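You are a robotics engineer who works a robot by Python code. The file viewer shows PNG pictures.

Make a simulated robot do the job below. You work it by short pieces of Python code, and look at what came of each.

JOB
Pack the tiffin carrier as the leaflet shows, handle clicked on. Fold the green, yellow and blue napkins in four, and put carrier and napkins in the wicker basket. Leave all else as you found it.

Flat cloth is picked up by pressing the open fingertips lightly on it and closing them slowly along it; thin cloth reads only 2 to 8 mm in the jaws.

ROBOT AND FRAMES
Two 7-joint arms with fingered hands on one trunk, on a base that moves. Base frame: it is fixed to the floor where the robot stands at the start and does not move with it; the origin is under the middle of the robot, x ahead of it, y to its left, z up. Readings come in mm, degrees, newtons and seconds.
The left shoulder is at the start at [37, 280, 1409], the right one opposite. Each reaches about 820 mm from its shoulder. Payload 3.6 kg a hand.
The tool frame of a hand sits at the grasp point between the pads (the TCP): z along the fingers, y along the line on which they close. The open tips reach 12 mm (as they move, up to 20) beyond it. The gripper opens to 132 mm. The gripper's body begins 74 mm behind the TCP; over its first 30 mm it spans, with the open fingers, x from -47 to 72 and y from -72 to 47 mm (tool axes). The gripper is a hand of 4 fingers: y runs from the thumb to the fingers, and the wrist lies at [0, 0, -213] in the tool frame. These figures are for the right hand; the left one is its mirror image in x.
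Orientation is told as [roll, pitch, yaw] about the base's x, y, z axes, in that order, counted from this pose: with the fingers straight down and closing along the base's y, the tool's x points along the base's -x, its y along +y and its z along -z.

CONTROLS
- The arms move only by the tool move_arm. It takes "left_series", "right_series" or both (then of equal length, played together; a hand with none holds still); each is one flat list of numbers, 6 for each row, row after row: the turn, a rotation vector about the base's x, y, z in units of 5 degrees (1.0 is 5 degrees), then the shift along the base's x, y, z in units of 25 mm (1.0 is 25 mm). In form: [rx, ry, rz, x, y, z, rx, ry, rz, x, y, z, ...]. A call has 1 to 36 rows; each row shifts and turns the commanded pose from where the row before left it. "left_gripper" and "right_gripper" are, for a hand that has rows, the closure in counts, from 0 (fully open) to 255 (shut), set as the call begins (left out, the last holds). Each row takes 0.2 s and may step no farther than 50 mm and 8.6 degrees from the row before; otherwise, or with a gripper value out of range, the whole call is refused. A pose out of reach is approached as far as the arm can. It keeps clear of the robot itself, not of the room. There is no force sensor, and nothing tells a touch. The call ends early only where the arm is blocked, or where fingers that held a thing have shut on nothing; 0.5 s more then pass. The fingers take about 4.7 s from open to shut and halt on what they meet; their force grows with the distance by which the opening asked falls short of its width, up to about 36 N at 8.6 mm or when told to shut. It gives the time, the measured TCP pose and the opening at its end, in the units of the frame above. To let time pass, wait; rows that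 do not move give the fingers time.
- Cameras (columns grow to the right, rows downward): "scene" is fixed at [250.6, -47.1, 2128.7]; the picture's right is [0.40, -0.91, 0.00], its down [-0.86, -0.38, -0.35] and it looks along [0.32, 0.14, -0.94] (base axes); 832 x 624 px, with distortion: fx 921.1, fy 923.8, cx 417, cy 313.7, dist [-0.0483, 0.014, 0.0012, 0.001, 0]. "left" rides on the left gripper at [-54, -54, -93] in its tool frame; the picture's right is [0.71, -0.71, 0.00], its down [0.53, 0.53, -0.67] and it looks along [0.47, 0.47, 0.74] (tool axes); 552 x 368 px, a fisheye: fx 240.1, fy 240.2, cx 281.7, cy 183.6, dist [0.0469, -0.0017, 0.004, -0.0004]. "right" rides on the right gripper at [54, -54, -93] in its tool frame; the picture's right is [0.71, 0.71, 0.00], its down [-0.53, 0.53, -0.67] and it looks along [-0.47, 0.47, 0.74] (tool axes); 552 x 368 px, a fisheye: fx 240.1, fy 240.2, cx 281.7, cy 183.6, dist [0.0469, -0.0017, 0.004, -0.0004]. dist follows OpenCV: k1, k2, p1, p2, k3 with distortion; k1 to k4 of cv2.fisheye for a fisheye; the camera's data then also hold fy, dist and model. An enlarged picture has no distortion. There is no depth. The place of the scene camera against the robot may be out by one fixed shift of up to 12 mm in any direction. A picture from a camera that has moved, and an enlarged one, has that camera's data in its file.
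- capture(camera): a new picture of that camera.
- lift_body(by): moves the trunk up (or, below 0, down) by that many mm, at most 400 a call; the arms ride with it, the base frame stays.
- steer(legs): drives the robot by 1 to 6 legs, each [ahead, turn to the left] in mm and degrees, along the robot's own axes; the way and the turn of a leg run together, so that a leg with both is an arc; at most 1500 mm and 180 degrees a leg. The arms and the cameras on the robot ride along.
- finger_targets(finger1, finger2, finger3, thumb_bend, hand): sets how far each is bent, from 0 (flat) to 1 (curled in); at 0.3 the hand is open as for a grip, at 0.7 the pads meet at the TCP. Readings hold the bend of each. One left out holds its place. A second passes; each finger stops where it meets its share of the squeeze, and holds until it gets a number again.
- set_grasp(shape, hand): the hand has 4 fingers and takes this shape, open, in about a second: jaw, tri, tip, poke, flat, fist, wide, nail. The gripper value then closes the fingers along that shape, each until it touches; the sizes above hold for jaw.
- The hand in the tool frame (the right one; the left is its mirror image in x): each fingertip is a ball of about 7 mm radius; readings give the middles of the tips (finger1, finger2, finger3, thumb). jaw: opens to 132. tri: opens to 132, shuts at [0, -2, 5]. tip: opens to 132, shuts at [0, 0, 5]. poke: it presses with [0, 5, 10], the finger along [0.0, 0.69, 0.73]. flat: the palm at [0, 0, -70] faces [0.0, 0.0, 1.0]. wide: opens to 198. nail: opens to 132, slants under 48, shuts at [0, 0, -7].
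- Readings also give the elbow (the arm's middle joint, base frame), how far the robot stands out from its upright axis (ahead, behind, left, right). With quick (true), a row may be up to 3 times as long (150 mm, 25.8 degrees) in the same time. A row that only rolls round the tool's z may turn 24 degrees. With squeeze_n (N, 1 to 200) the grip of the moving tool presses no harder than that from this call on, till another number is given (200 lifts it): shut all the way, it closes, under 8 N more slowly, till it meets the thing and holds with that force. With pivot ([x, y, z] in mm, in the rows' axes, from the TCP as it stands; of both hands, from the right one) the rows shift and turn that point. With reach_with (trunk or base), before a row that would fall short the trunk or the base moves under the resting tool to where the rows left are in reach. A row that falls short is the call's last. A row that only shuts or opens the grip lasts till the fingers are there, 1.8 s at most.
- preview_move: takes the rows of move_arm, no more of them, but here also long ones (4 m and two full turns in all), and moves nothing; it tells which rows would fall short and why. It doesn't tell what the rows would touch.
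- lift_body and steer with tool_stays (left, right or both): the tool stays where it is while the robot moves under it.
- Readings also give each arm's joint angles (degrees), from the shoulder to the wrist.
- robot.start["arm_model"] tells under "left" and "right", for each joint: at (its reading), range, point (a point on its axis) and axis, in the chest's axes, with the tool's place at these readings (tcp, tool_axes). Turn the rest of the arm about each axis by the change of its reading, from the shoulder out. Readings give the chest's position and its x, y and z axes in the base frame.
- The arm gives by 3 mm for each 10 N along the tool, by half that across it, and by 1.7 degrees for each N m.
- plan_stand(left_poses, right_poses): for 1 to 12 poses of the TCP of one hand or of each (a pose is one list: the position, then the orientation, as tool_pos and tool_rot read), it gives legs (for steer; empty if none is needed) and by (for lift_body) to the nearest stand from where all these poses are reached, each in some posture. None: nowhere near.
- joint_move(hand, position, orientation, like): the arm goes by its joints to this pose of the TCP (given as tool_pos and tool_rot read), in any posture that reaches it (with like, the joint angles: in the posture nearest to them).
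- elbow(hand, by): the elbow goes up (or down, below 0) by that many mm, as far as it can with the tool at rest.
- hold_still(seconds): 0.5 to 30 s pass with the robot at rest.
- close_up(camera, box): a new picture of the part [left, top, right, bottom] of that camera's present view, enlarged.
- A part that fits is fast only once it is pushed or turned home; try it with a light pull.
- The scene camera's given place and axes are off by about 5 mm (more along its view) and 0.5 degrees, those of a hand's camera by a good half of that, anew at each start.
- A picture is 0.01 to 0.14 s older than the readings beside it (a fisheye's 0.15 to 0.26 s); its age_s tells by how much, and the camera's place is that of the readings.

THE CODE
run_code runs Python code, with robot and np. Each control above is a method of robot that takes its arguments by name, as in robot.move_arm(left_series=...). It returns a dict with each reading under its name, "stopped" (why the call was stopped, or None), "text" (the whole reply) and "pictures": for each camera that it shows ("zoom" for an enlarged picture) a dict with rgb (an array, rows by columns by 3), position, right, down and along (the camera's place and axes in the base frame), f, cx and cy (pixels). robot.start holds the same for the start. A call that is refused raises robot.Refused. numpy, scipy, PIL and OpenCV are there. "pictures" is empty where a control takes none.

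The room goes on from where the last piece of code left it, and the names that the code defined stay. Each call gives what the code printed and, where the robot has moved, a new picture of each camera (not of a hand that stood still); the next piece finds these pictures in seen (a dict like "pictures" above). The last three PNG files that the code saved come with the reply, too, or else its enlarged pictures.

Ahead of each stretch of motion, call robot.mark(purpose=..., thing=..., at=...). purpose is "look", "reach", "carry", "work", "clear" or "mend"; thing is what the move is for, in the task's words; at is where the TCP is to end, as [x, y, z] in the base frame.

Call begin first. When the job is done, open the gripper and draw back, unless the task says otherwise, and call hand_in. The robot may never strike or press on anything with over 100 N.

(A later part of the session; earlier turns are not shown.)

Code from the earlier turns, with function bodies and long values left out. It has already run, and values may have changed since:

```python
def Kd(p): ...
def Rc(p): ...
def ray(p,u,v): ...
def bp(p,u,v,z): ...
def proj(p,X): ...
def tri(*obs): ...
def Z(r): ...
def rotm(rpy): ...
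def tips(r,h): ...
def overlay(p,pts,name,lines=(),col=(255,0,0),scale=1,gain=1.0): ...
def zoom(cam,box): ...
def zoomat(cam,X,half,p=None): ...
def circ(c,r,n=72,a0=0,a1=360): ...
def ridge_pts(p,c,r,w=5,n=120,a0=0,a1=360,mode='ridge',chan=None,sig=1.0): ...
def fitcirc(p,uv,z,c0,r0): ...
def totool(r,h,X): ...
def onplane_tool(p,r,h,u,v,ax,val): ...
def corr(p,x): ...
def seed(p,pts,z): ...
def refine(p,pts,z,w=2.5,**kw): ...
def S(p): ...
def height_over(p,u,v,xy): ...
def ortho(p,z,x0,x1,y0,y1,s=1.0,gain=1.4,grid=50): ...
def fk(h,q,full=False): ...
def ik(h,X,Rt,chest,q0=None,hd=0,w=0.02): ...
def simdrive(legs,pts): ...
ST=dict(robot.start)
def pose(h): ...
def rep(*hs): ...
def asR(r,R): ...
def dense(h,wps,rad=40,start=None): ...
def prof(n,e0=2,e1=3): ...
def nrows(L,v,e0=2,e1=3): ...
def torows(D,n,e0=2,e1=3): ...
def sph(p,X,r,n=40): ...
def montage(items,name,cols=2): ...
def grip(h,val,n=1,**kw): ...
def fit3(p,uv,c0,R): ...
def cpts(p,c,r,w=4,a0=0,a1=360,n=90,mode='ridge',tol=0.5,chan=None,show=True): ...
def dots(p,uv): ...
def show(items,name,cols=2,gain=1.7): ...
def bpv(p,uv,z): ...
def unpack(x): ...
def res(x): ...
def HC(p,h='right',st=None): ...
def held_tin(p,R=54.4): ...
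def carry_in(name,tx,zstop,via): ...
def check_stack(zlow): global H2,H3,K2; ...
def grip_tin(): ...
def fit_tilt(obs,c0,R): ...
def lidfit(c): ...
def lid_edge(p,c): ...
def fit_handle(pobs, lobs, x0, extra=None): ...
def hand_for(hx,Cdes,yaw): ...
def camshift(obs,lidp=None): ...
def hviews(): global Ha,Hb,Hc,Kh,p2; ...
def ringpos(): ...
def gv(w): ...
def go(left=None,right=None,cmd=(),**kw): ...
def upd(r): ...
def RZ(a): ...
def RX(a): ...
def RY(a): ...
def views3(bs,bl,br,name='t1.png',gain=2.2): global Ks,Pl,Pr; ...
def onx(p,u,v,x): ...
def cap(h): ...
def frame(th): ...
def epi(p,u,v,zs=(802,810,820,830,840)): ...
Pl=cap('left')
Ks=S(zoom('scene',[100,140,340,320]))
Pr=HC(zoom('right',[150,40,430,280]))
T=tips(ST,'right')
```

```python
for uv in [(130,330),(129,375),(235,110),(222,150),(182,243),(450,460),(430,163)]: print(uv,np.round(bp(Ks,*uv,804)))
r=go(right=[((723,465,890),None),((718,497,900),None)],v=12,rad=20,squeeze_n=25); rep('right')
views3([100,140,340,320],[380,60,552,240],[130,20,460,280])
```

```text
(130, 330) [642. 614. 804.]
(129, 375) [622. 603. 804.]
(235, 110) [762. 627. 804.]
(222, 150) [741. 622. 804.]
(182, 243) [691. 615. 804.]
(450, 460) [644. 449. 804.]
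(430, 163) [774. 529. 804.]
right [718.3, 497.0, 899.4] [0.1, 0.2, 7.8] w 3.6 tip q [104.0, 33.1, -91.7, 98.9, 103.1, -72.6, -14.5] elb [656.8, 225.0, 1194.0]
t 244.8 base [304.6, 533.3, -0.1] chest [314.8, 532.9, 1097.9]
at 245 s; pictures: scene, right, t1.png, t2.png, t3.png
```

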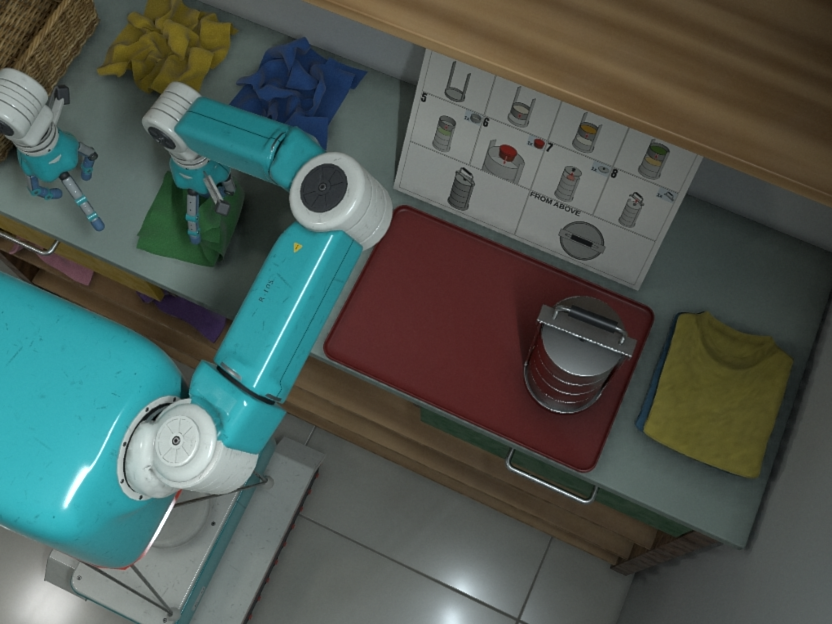

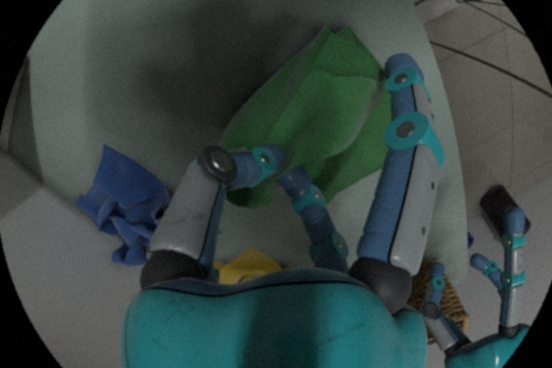

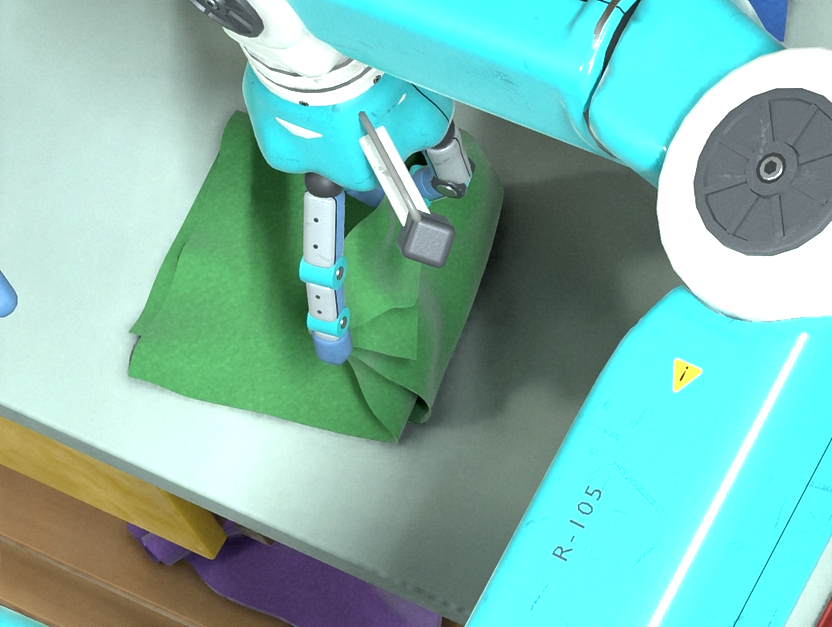

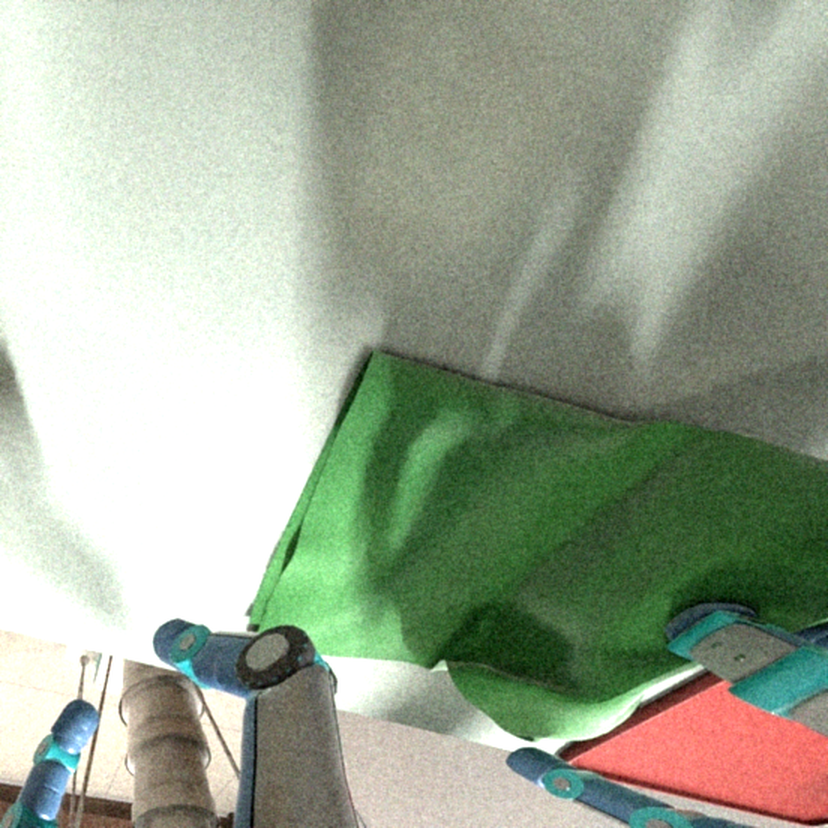

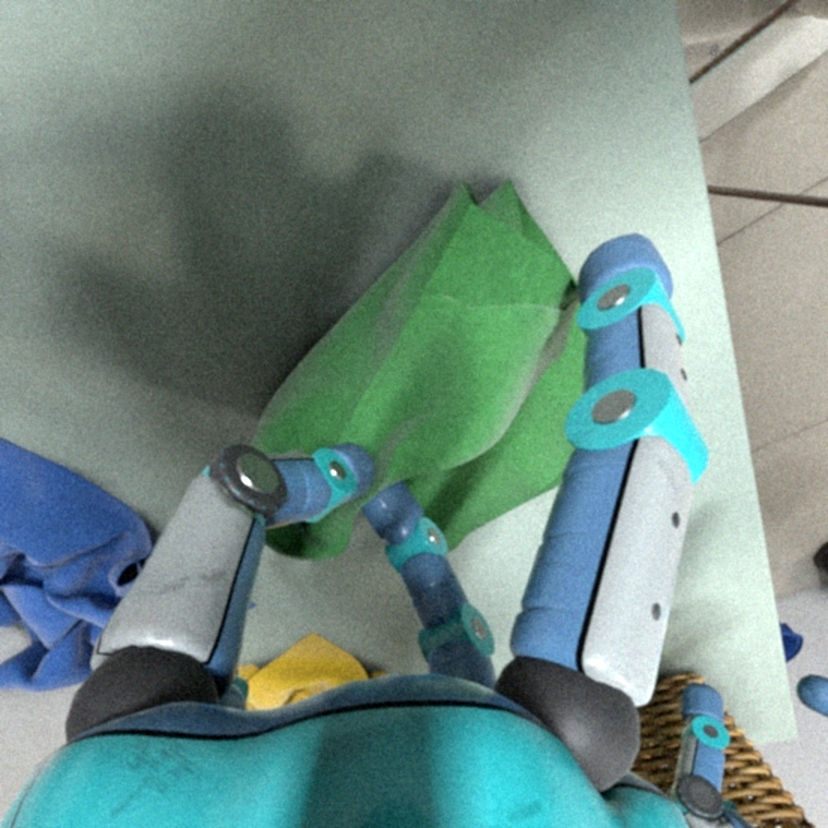

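```python
r=go(right=[((711,545,880),None),((706,578,850),None),((705,586,830),None)],v=12,rad=25,squeeze_n=25); rep('right')
views3([100,140,300,290],[330,0,552,220],[130,20,460,280])
```

```text
right [704.8, 586.6, 829.6] [0.1, 0.3, 7.7] w 3.6 tip q [100.0, 13.9, -94.1, 83.4, 99.0, -69.2, -11.0] elb [660.8, 317.1, 1142.2]
t 247.7 base [304.6, 533.3, -0.1] chest [314.6, 533.1, 1100.1]
at 248 s; pictures: scene, right, t1.png, t2.png, t3.png
```

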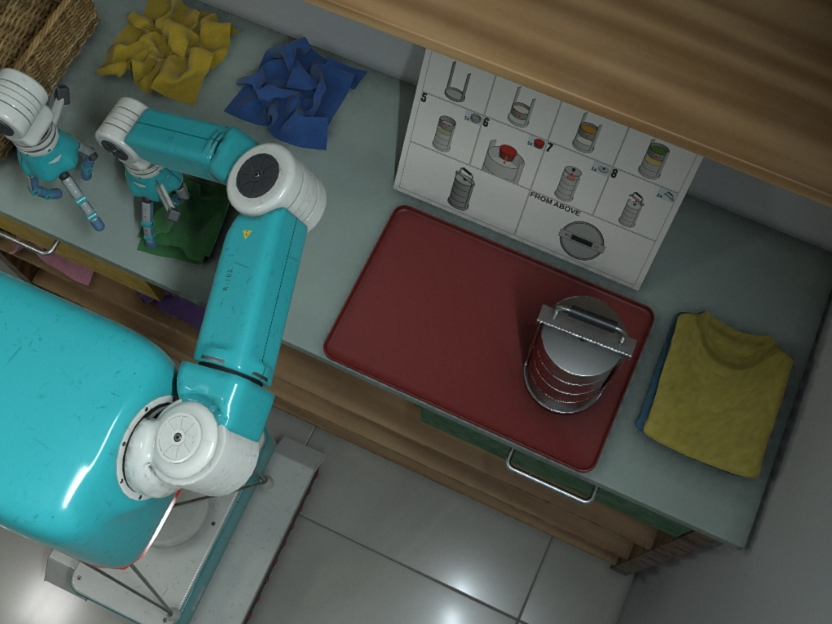

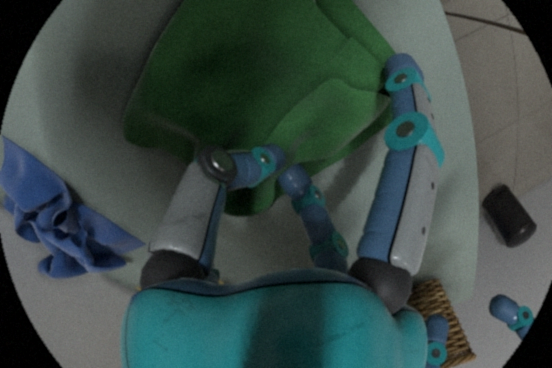

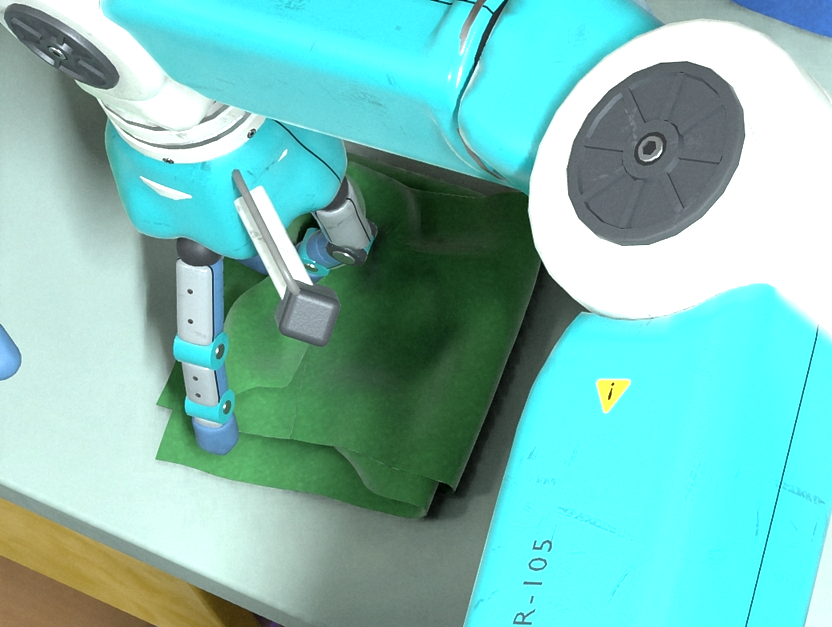

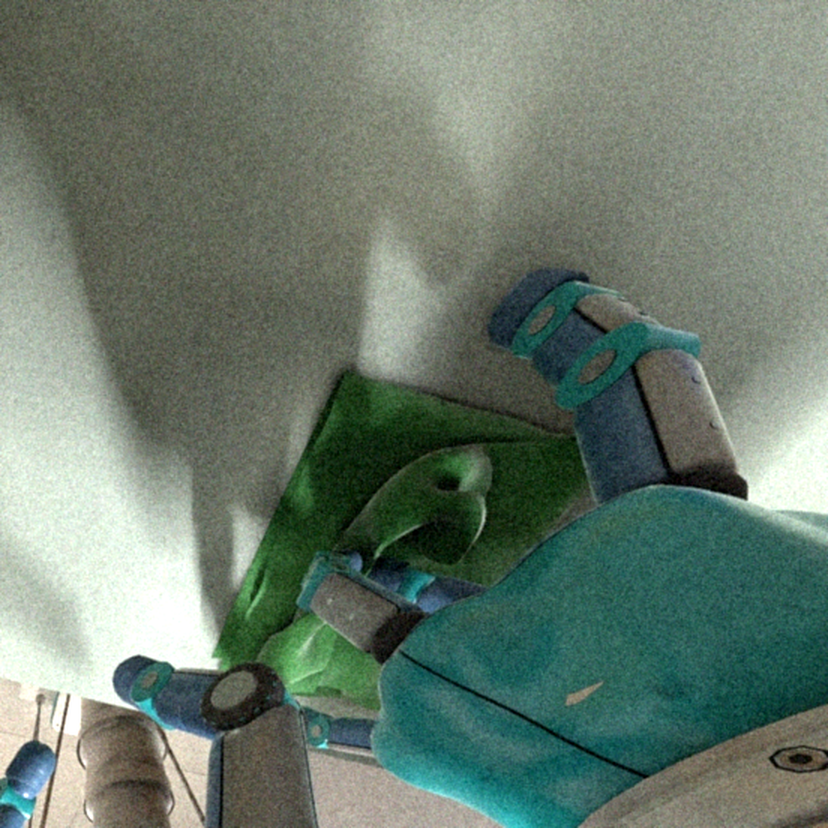

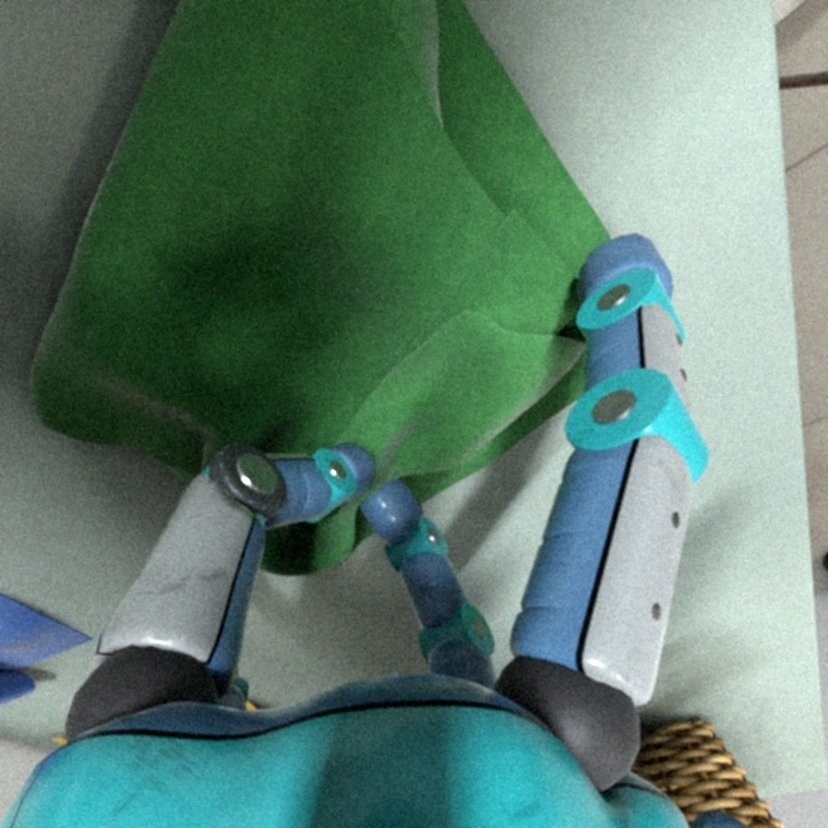

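```python
r=grip('right',gv(52),n=2); rep('right')
views3([100,140,300,290],[380,60,500,200],[130,0,460,280])
```

```text
right [704.9, 586.6, 830.0] [0.1, 0.2, 7.7] w 52.3 tip q [100.0, 14.0, -94.1, 83.5, 99.0, -69.1, -11.0] elb [661.0, 317.0, 1143.1]
t 249.0 base [304.6, 533.3, -0.1] chest [314.5, 533.1, 1100.1]
at 249 s; pictures: scene, right, t1.png, t2.png, t3.png
```

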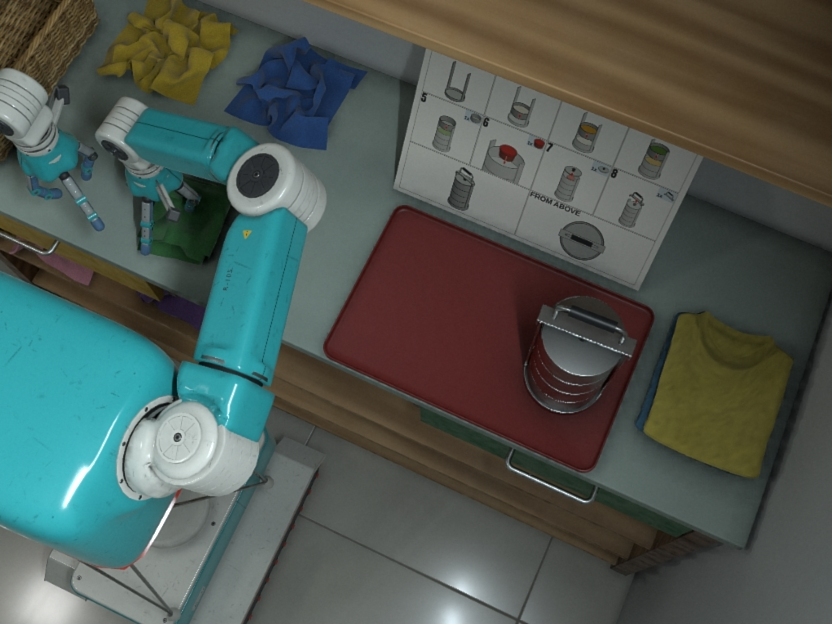

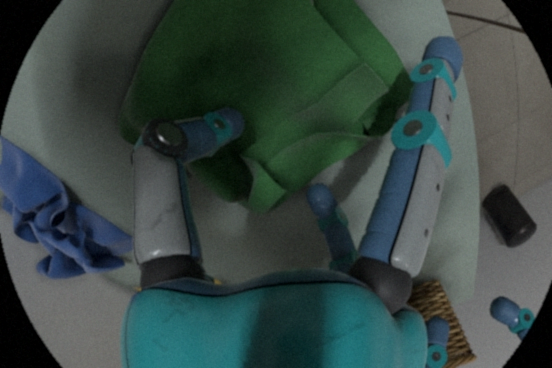

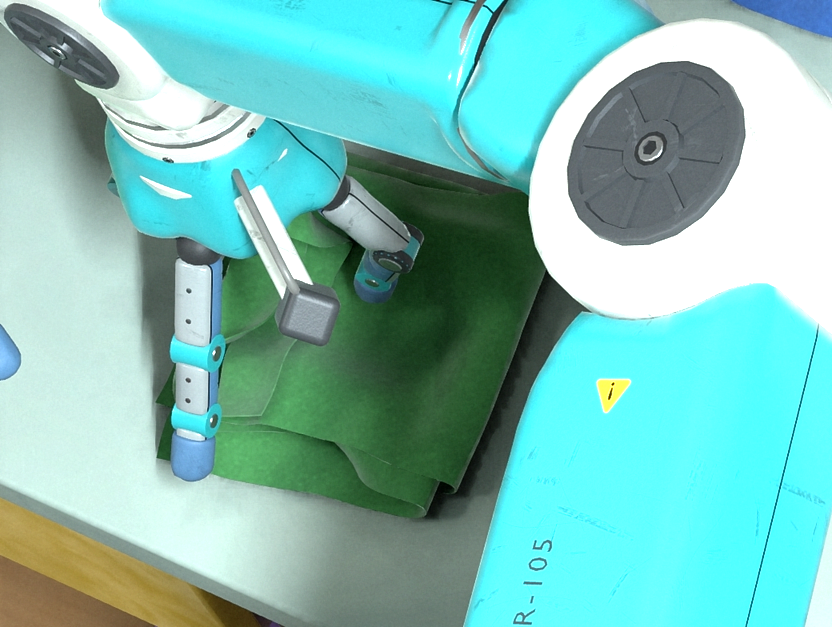

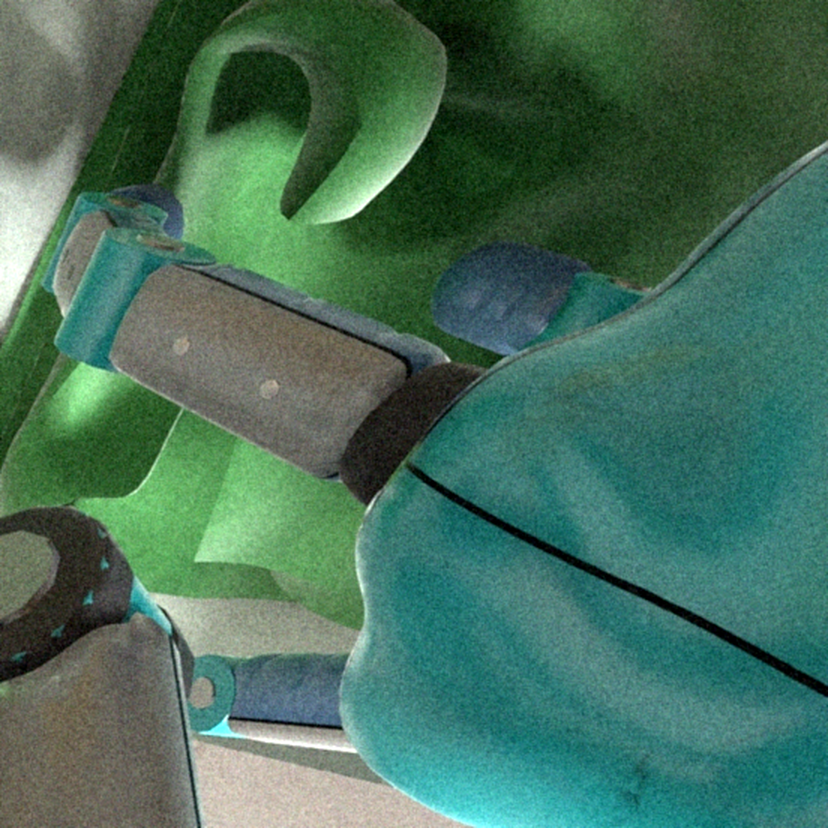

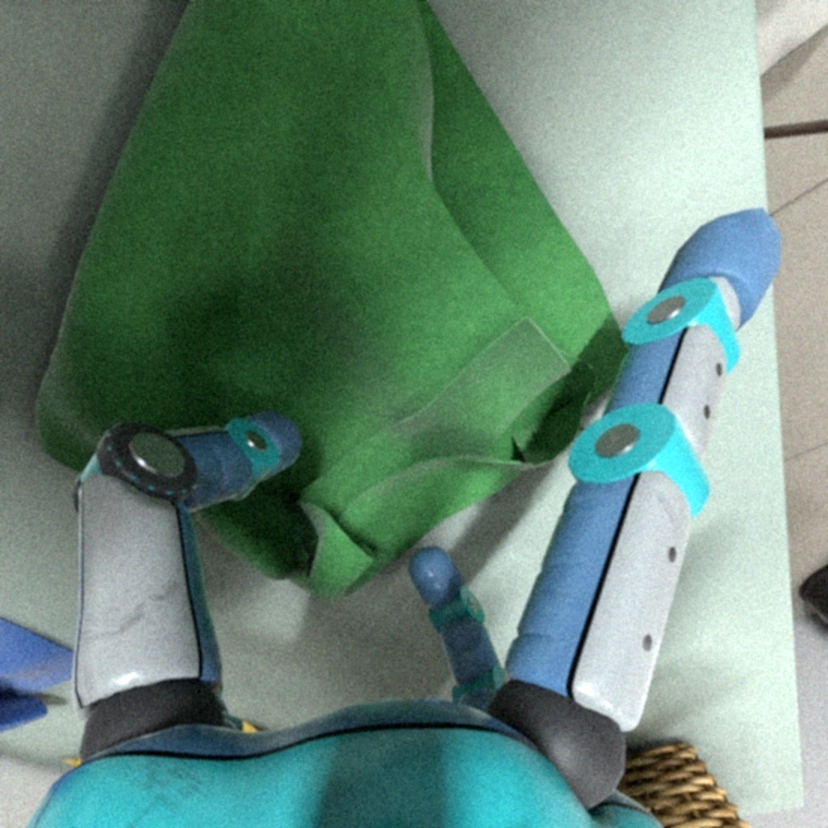

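```python
s=1.5
print(tri((Pl,197/s,562/s),(Pr,530/s,318/s),(Ks,262,416)))
print(tri((Pl,290/s,218/s),(Pr,372/s,556/s)))
print(tri((Ks,352,240),(Pr,300/s,500/s)))
for uv in [(415,410),(380,430),(330,470)]: print(uv,[np.round(bp(Pr,uv[0]/s,uv[1]/s,z)) for z in (808,815,822)])
for uv in [(440,460),(380,485),(520,462)]: print(uv,[np.round(bp(Pr,uv[0]/s,uv[1]/s,z)) for z in (808,815,822,830)])
for uv in [(400,560),(470,505)]: print(uv,[np.round(bp(Pr,uv[0]/s,uv[1]/s,z)) for z in (808,815,822,830)])
print(np.round(tips(ST,'right')))
```

```text
(array([646.4, 562.4, 826.4]), [4.9, 3.3, 2.4])
(array([713.1, 597. , 830. ]), [2.5, 2.5])
(array([735.3, 583.9, 792.7]), [0.9, 0.9])
(415, 410) [array([678., 575., 808.]), array([676., 572., 815.]), array([675., 569., 822.])]
(380, 430) [array([689., 574., 808.]), array([687., 571., 815.]), array([686., 568., 822.])]
(330, 470) [array([711., 575., 808.]), array([707., 572., 815.]), array([704., 569., 822.])]
(440, 460) [array([680., 594., 808.]), array([679., 590., 815.]), array([678., 586., 822.]), array([676., 581., 830.])]
(380, 485) [array([701., 590., 808.]), array([698., 586., 815.]), array([696., 582., 822.]), array([693., 578., 830.])]
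(520, 462) [array([660., 610., 808.]), array([660., 605., 815.]), array([660., 600., 822.]), array([660., 594., 830.])]
(400, 560) [array([715., 623., 808.]), array([712., 617., 815.]), array([708., 611., 822.]), array([705., 604., 830.])]
(470, 505) [array([681., 616., 808.]), array([680., 610., 815.]), array([678., 605., 822.]), array([677., 599., 830.])]
[[613. 575. 836.]
 [701. 619. 825.]
 [800. 599. 839.]
 [709. 554. 825.]]
at 249 s; pictures: none, as the robot has not moved
```

```python
robot.mark(purpose='work',thing='green napkin (smooth the end flat)',at=[696,655,824])
Lp=[((680,770,930),[0,0,30]),((700,795,935),[0,0,8])]
Rp=[((705,590,822),None),((699,632,821),None),((696,655,826),None)]
go(left=Lp,right=Rp,v=12,rad=8,dry=True)
```

```text
every row is in reach
left fingertips at the last pose, as now bent (base frame): [[794.0, 807.0, 943.0], [697.0, 818.0, 930.0], [606.0, 782.0, 943.0], [703.0, 771.0, 930.0]]
right fingertips at the last pose, as now bent (base frame): [[603.0, 642.0, 832.0], [691.0, 687.0, 821.0], [791.0, 668.0, 835.0], [700.0, 622.0, 821.0]] 25
at 249 s; pictures: scene
```

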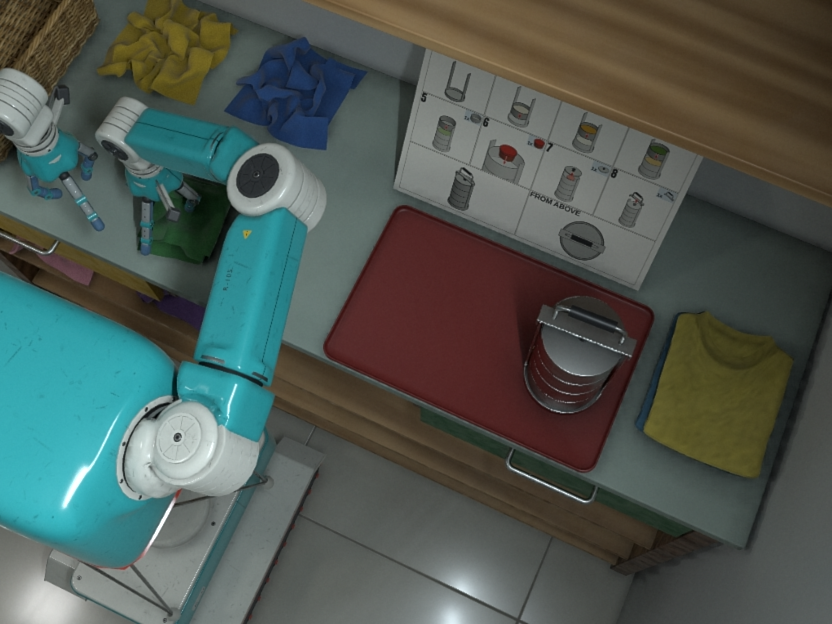

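```python
r=go(left=Lp,right=Rp,v=16,rad=8); rep('left','right')
views3([100,140,300,290],[300,0,552,220],[130,0,460,280])
```

```text
left [699.8, 795.5, 934.8] [0.2, -0.3, 7.9] w 35.0 tip q [89.6, 73.9, -79.3, 121.4, -80.5, 82.3, -16.5] elb [553.2, 1042.9, 1184.2]
right [695.7, 654.5, 826.2] [0.1, 0.3, 7.8] w 52.3 tip q [101.4, 1.2, -92.4, 68.3, 101.5, -71.5, -13.3] elb [640.9, 382.9, 1126.9]
t 253.4 base [304.6, 533.3, -0.1] chest [314.4, 533.1, 1098.5]
at 253 s; pictures: scene, right, left, t1.png, t2.png, t3.png
```

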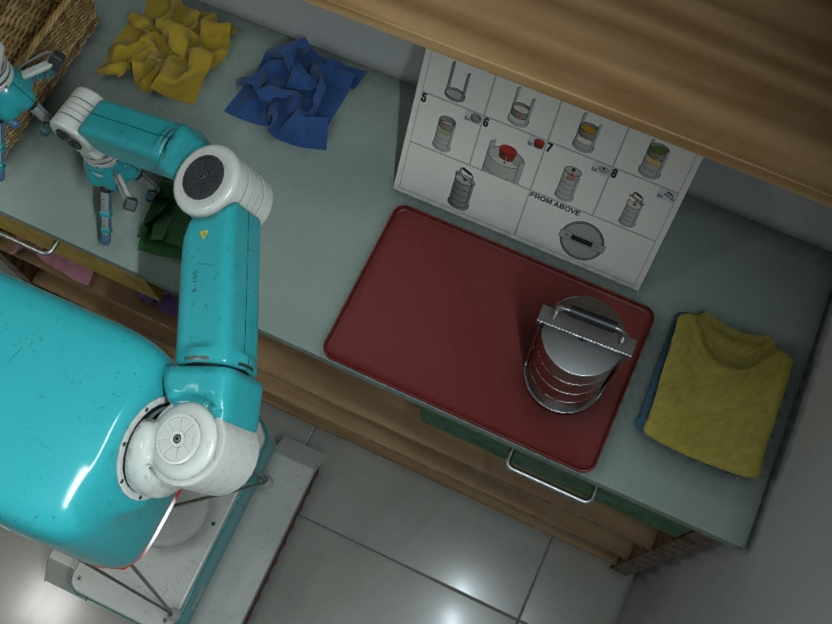

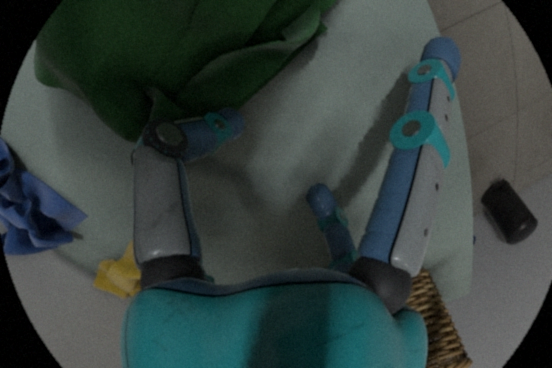

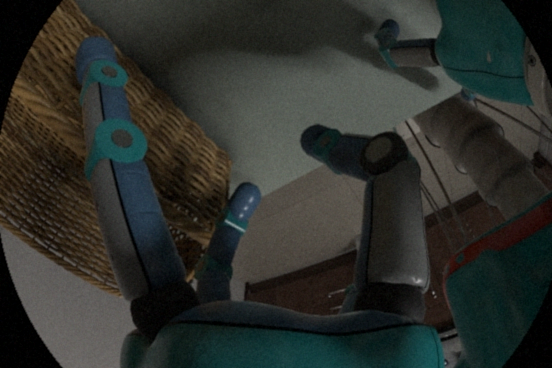

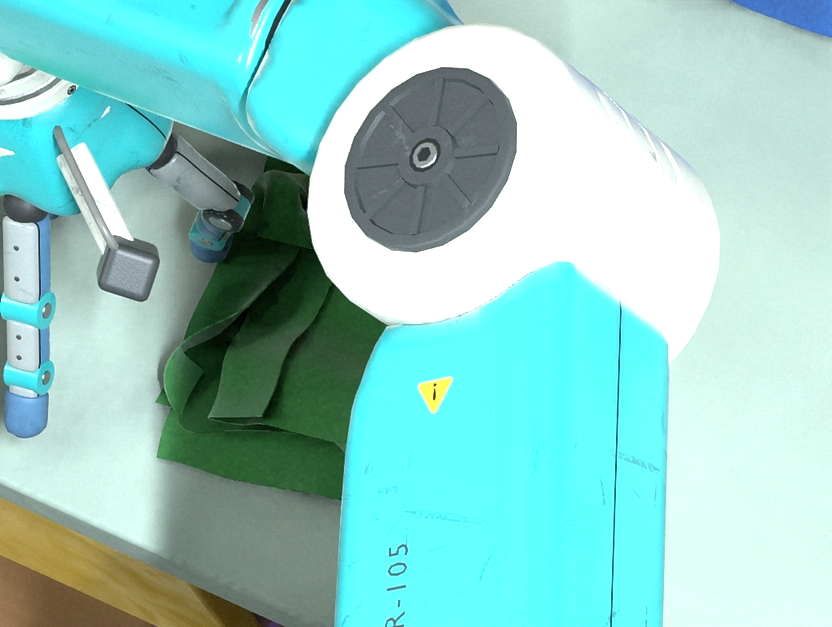

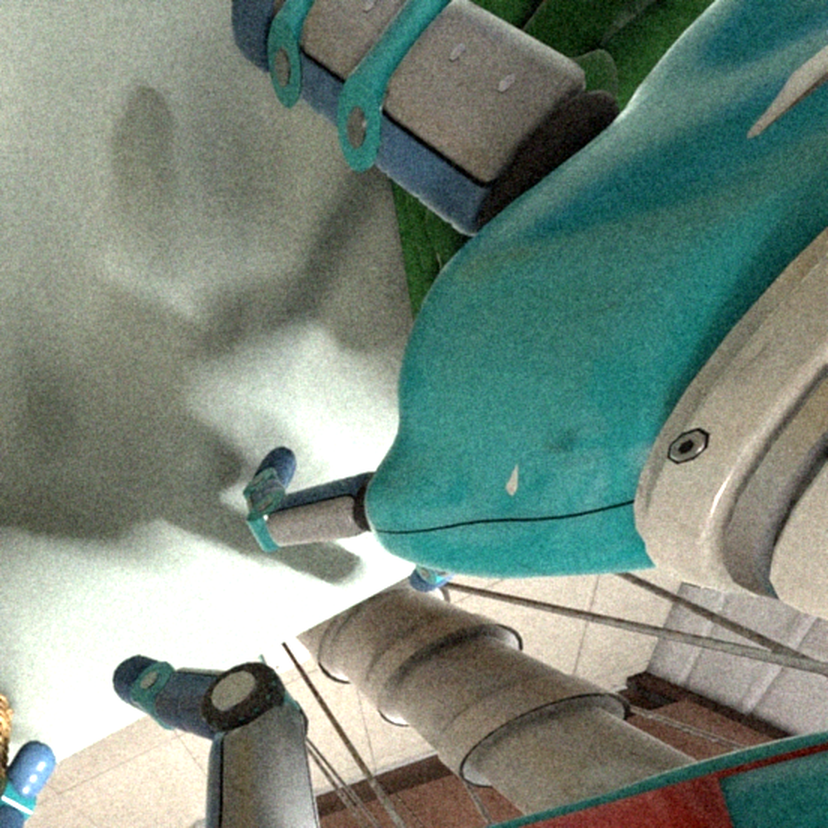

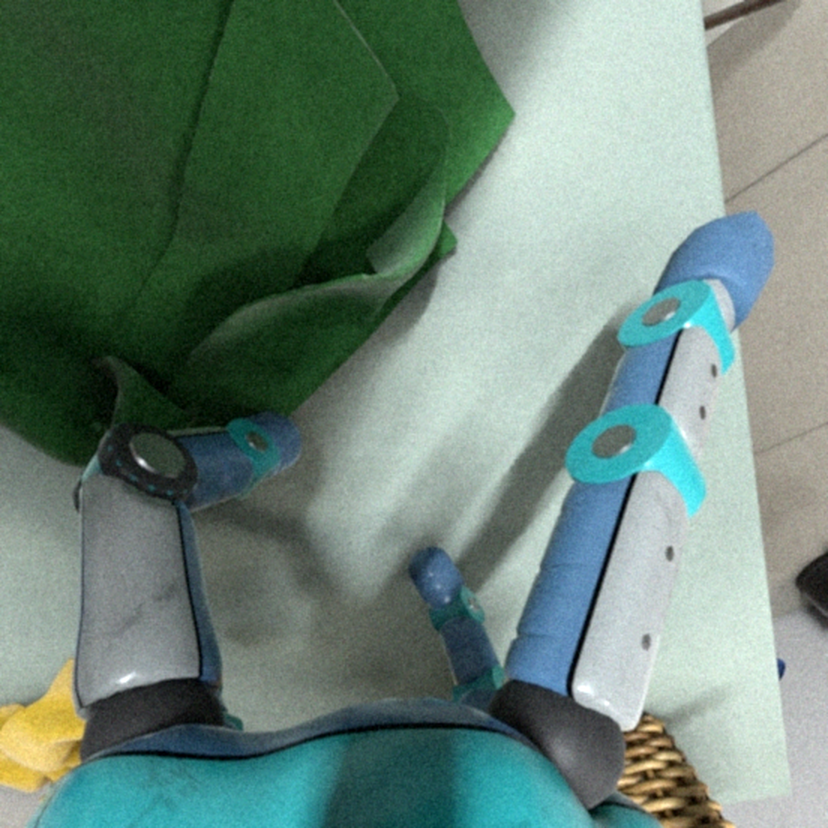

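```python
robot.mark(purpose='clear',thing='green napkin',at=[720,330,930])
r=go(right=[((697,650,880),None),((715,450,930),[0,0,-20]),((730,310,930),[0,0,-40])],v=36,rad=35); rep('right')
Ks=S(zoom('scene',[110,150,260,285])); overlay(Ks,[],'t1.png',gain=2.6)
ortho(Ks,806,600,800,450,660,3.5,gain=2.6).save('t2.png')
Pr=HC(zoom('right',[420,60,552,220])); overlay(Pr,[],'t3.png',gain=2.8,scale=1.5)
```

```text
right [730.3, 309.4, 930.0] [0.0, -0.1, -39.9] w 52.3 tip q [103.3, 65.0, -96.2, 113.4, 104.3, -73.2, 14.8] elb [585.3, 69.9, 1221.0]
t 256.9 base [304.6, 533.3, -0.1] chest [314.4, 533.0, 1098.7]
at 257 s; pictures: scene, right, t1.png, t2.png, t3.png
```

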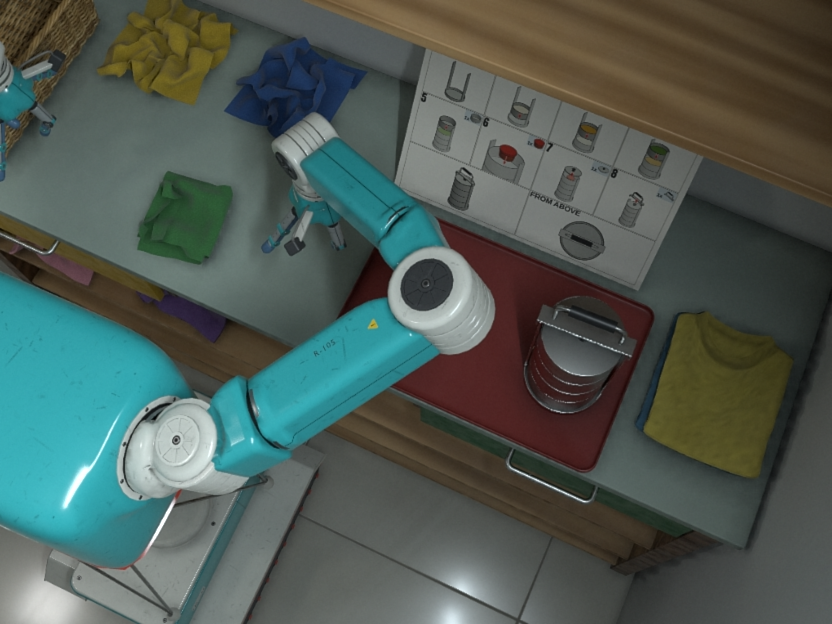

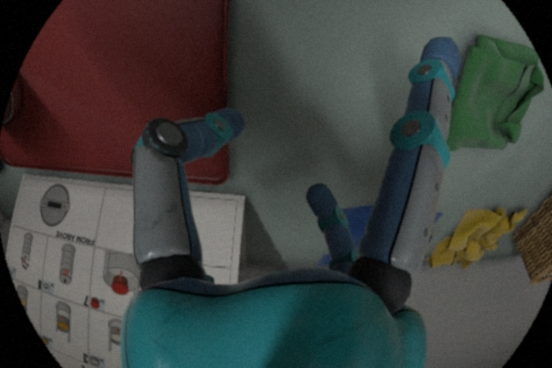

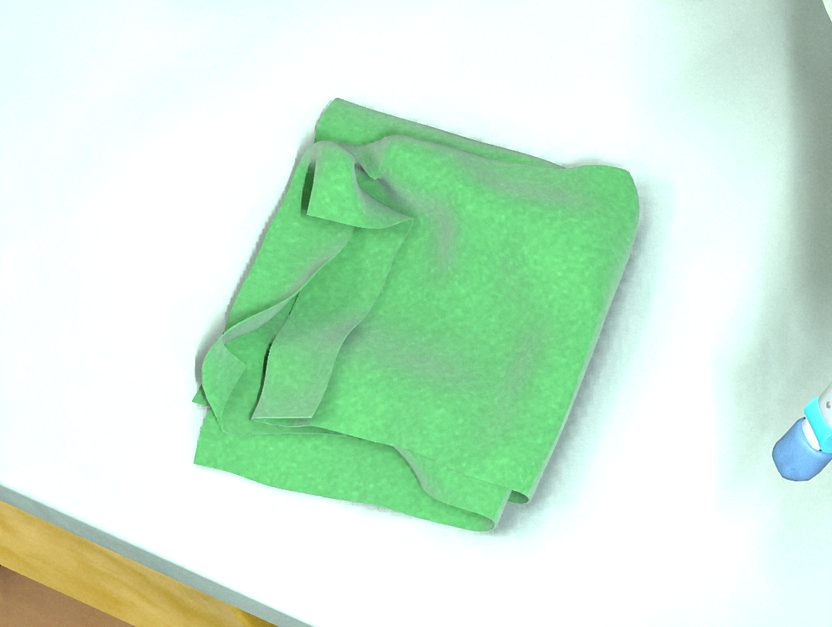

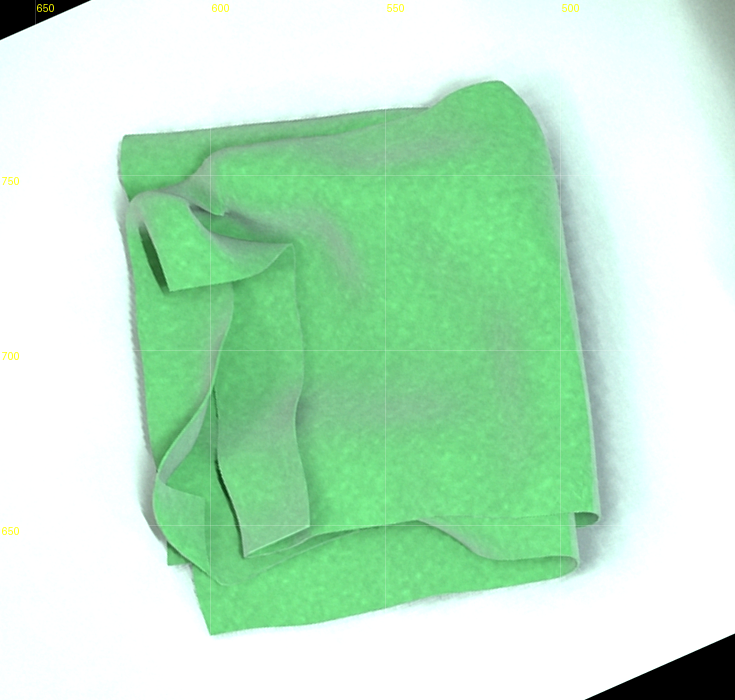

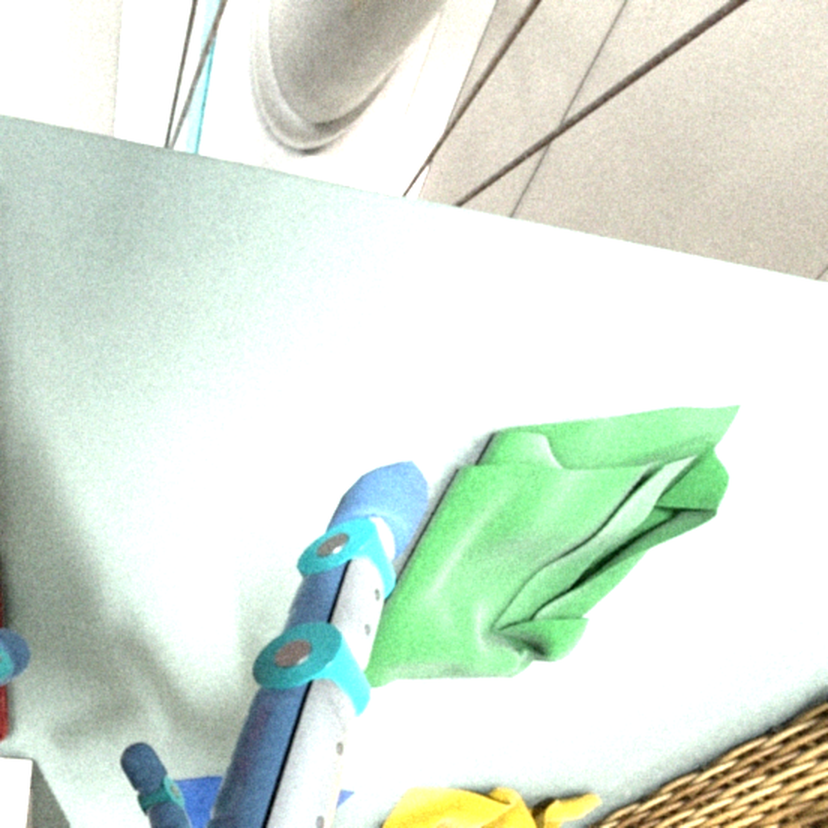

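```python
robot.mark(purpose='reach',thing='green napkin (folded)',at=[708,503,813])
Lp=[((705,560,900),[0,0,8]),((708,503,870),[0,0,7]),((708,503,840),[0,0,7])]
r=go(left=Lp,v=34,rad=30,lg=gv(30)); rep('left')
Pl=HC(zoom('left',[150,40,430,280]),'left'); T=tips(ST,'left')
overlay(Pl,[np.r_[t[:2],804] for t in T],'t3.png',gain=2.8,scale=1.5); print(np.round(T))
Ks=S(zoom('scene',[110,150,290,285])); overlay(Ks,[np.r_[t[:2],804] for t in T],'t1.png',gain=2.2)
```

```text
left [708.1, 502.7, 838.9] [-0.2, 0.4, 6.9] w 31.0 tip q [93.6, 18.6, -85.9, 88.0, -88.2, 76.8, 4.3] elb [667.1, 783.0, 1118.0]
t 259.8 base [304.6, 533.3, -0.1] chest [314.5, 533.0, 1098.8]
[[801. 514. 845.]
 [705. 524. 833.]
 [613. 491. 847.]
 [710. 480. 834.]]
at 260 s; pictures: scene, left, t3.png, t1.png
```

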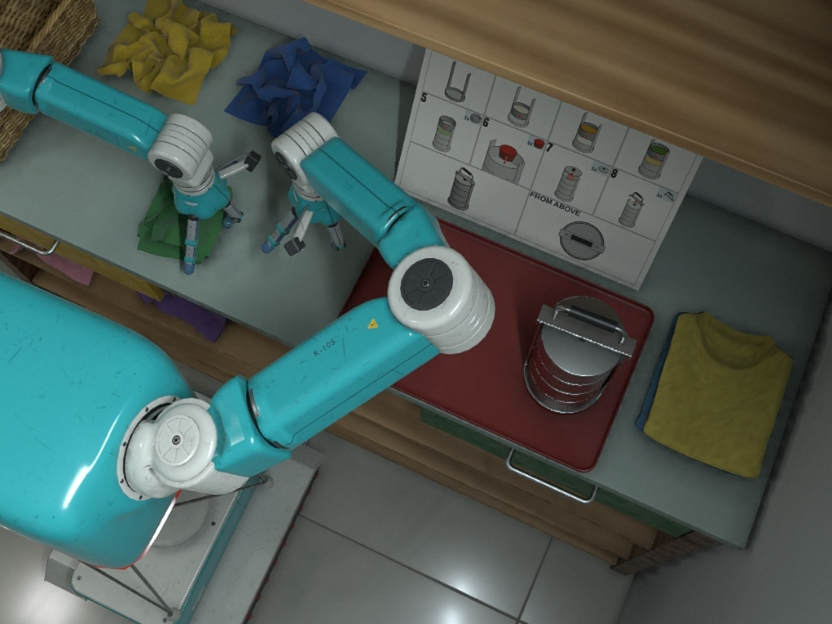

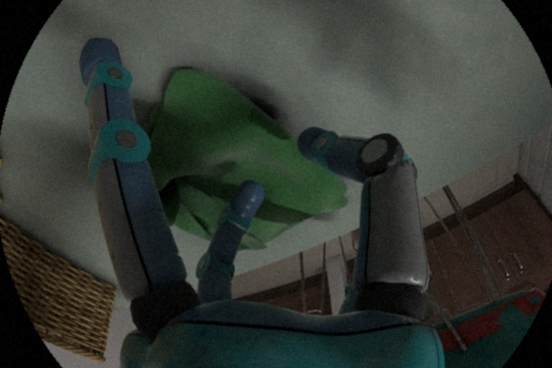

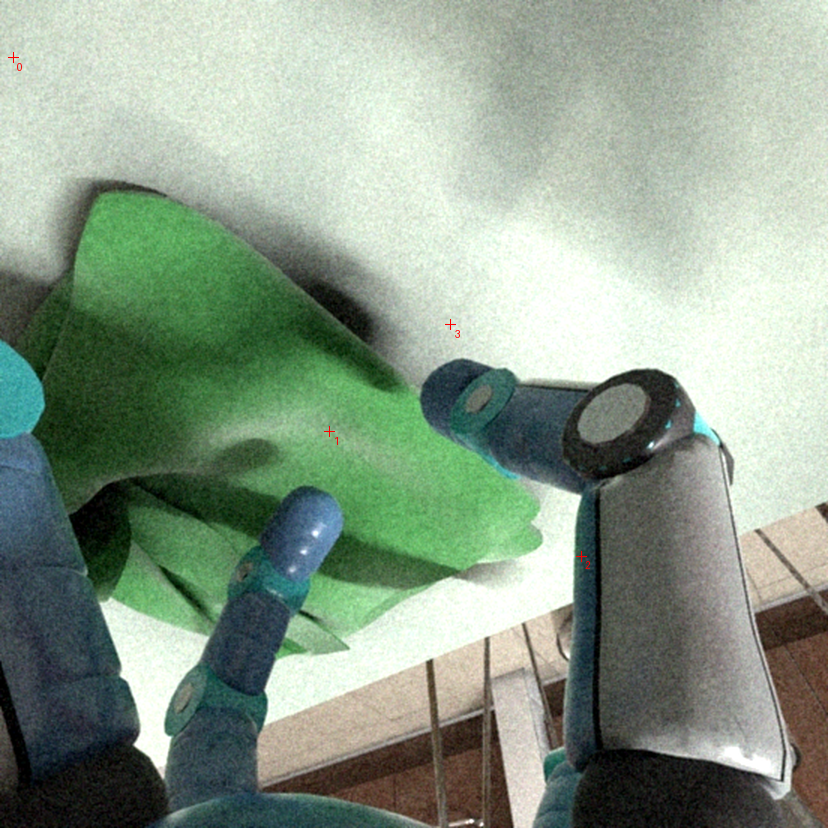

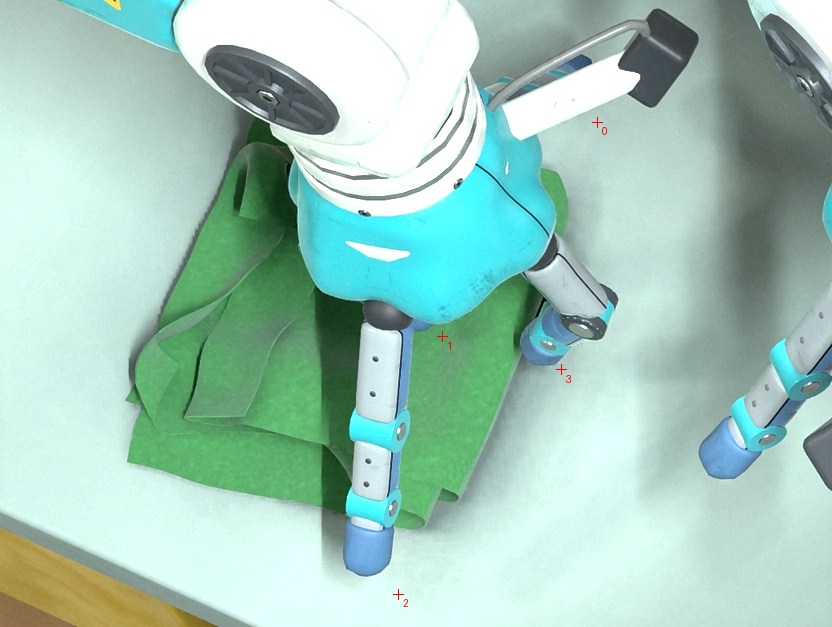

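```python
r=go(left=[((707,508,825),None),((707,508,813.5),[0,0,7])],v=10,rad=5); rep('left')
r=grip('left',255,squeeze_n=25); rep('left')
robot.mark(purpose='carry',thing='green napkin (folded) to basket',at=[835,1005,830])
r=go(left=[((706,513,835),None),((703,540,880),None)],v=12,rad=15,cmd=('left',),squeeze_n=25); rep('left')
views3([100,110,300,290],[130,40,460,280],[400,20,552,200])
```

```text
left [706.8, 508.5, 815.8] [0.0, -0.1, 7.0] w 31.7 tip q [91.6, 18.4, -87.8, 88.4, -90.7, 75.0, 4.9] elb [667.0, 784.9, 1106.1]
t 261.1 base [304.6, 533.3, -0.1] chest [314.0, 533.2, 1098.9]
left [706.6, 507.7, 814.8] [0.1, -0.1, 7.0] w 7.9 tip q [91.6, 18.2, -87.9, 88.3, -90.7, 75.0, 5.0] elb [667.0, 784.2, 1105.0]
t 263.4 base [304.6, 533.3, -0.1] chest [314.3, 532.9, 1098.8]
left [703.1, 540.3, 880.9] [0.1, -0.1, 7.0] w 7.9 tip q [96.0, 27.1, -83.5, 97.4, -85.5, 79.5, 5.7] elb [666.1, 822.9, 1146.1]
t 265.5 base [304.6, 533.3, -0.1] chest [314.5, 533.0, 1098.8]
at 266 s; pictures: scene, left, t1.png, t2.png, t3.png
```

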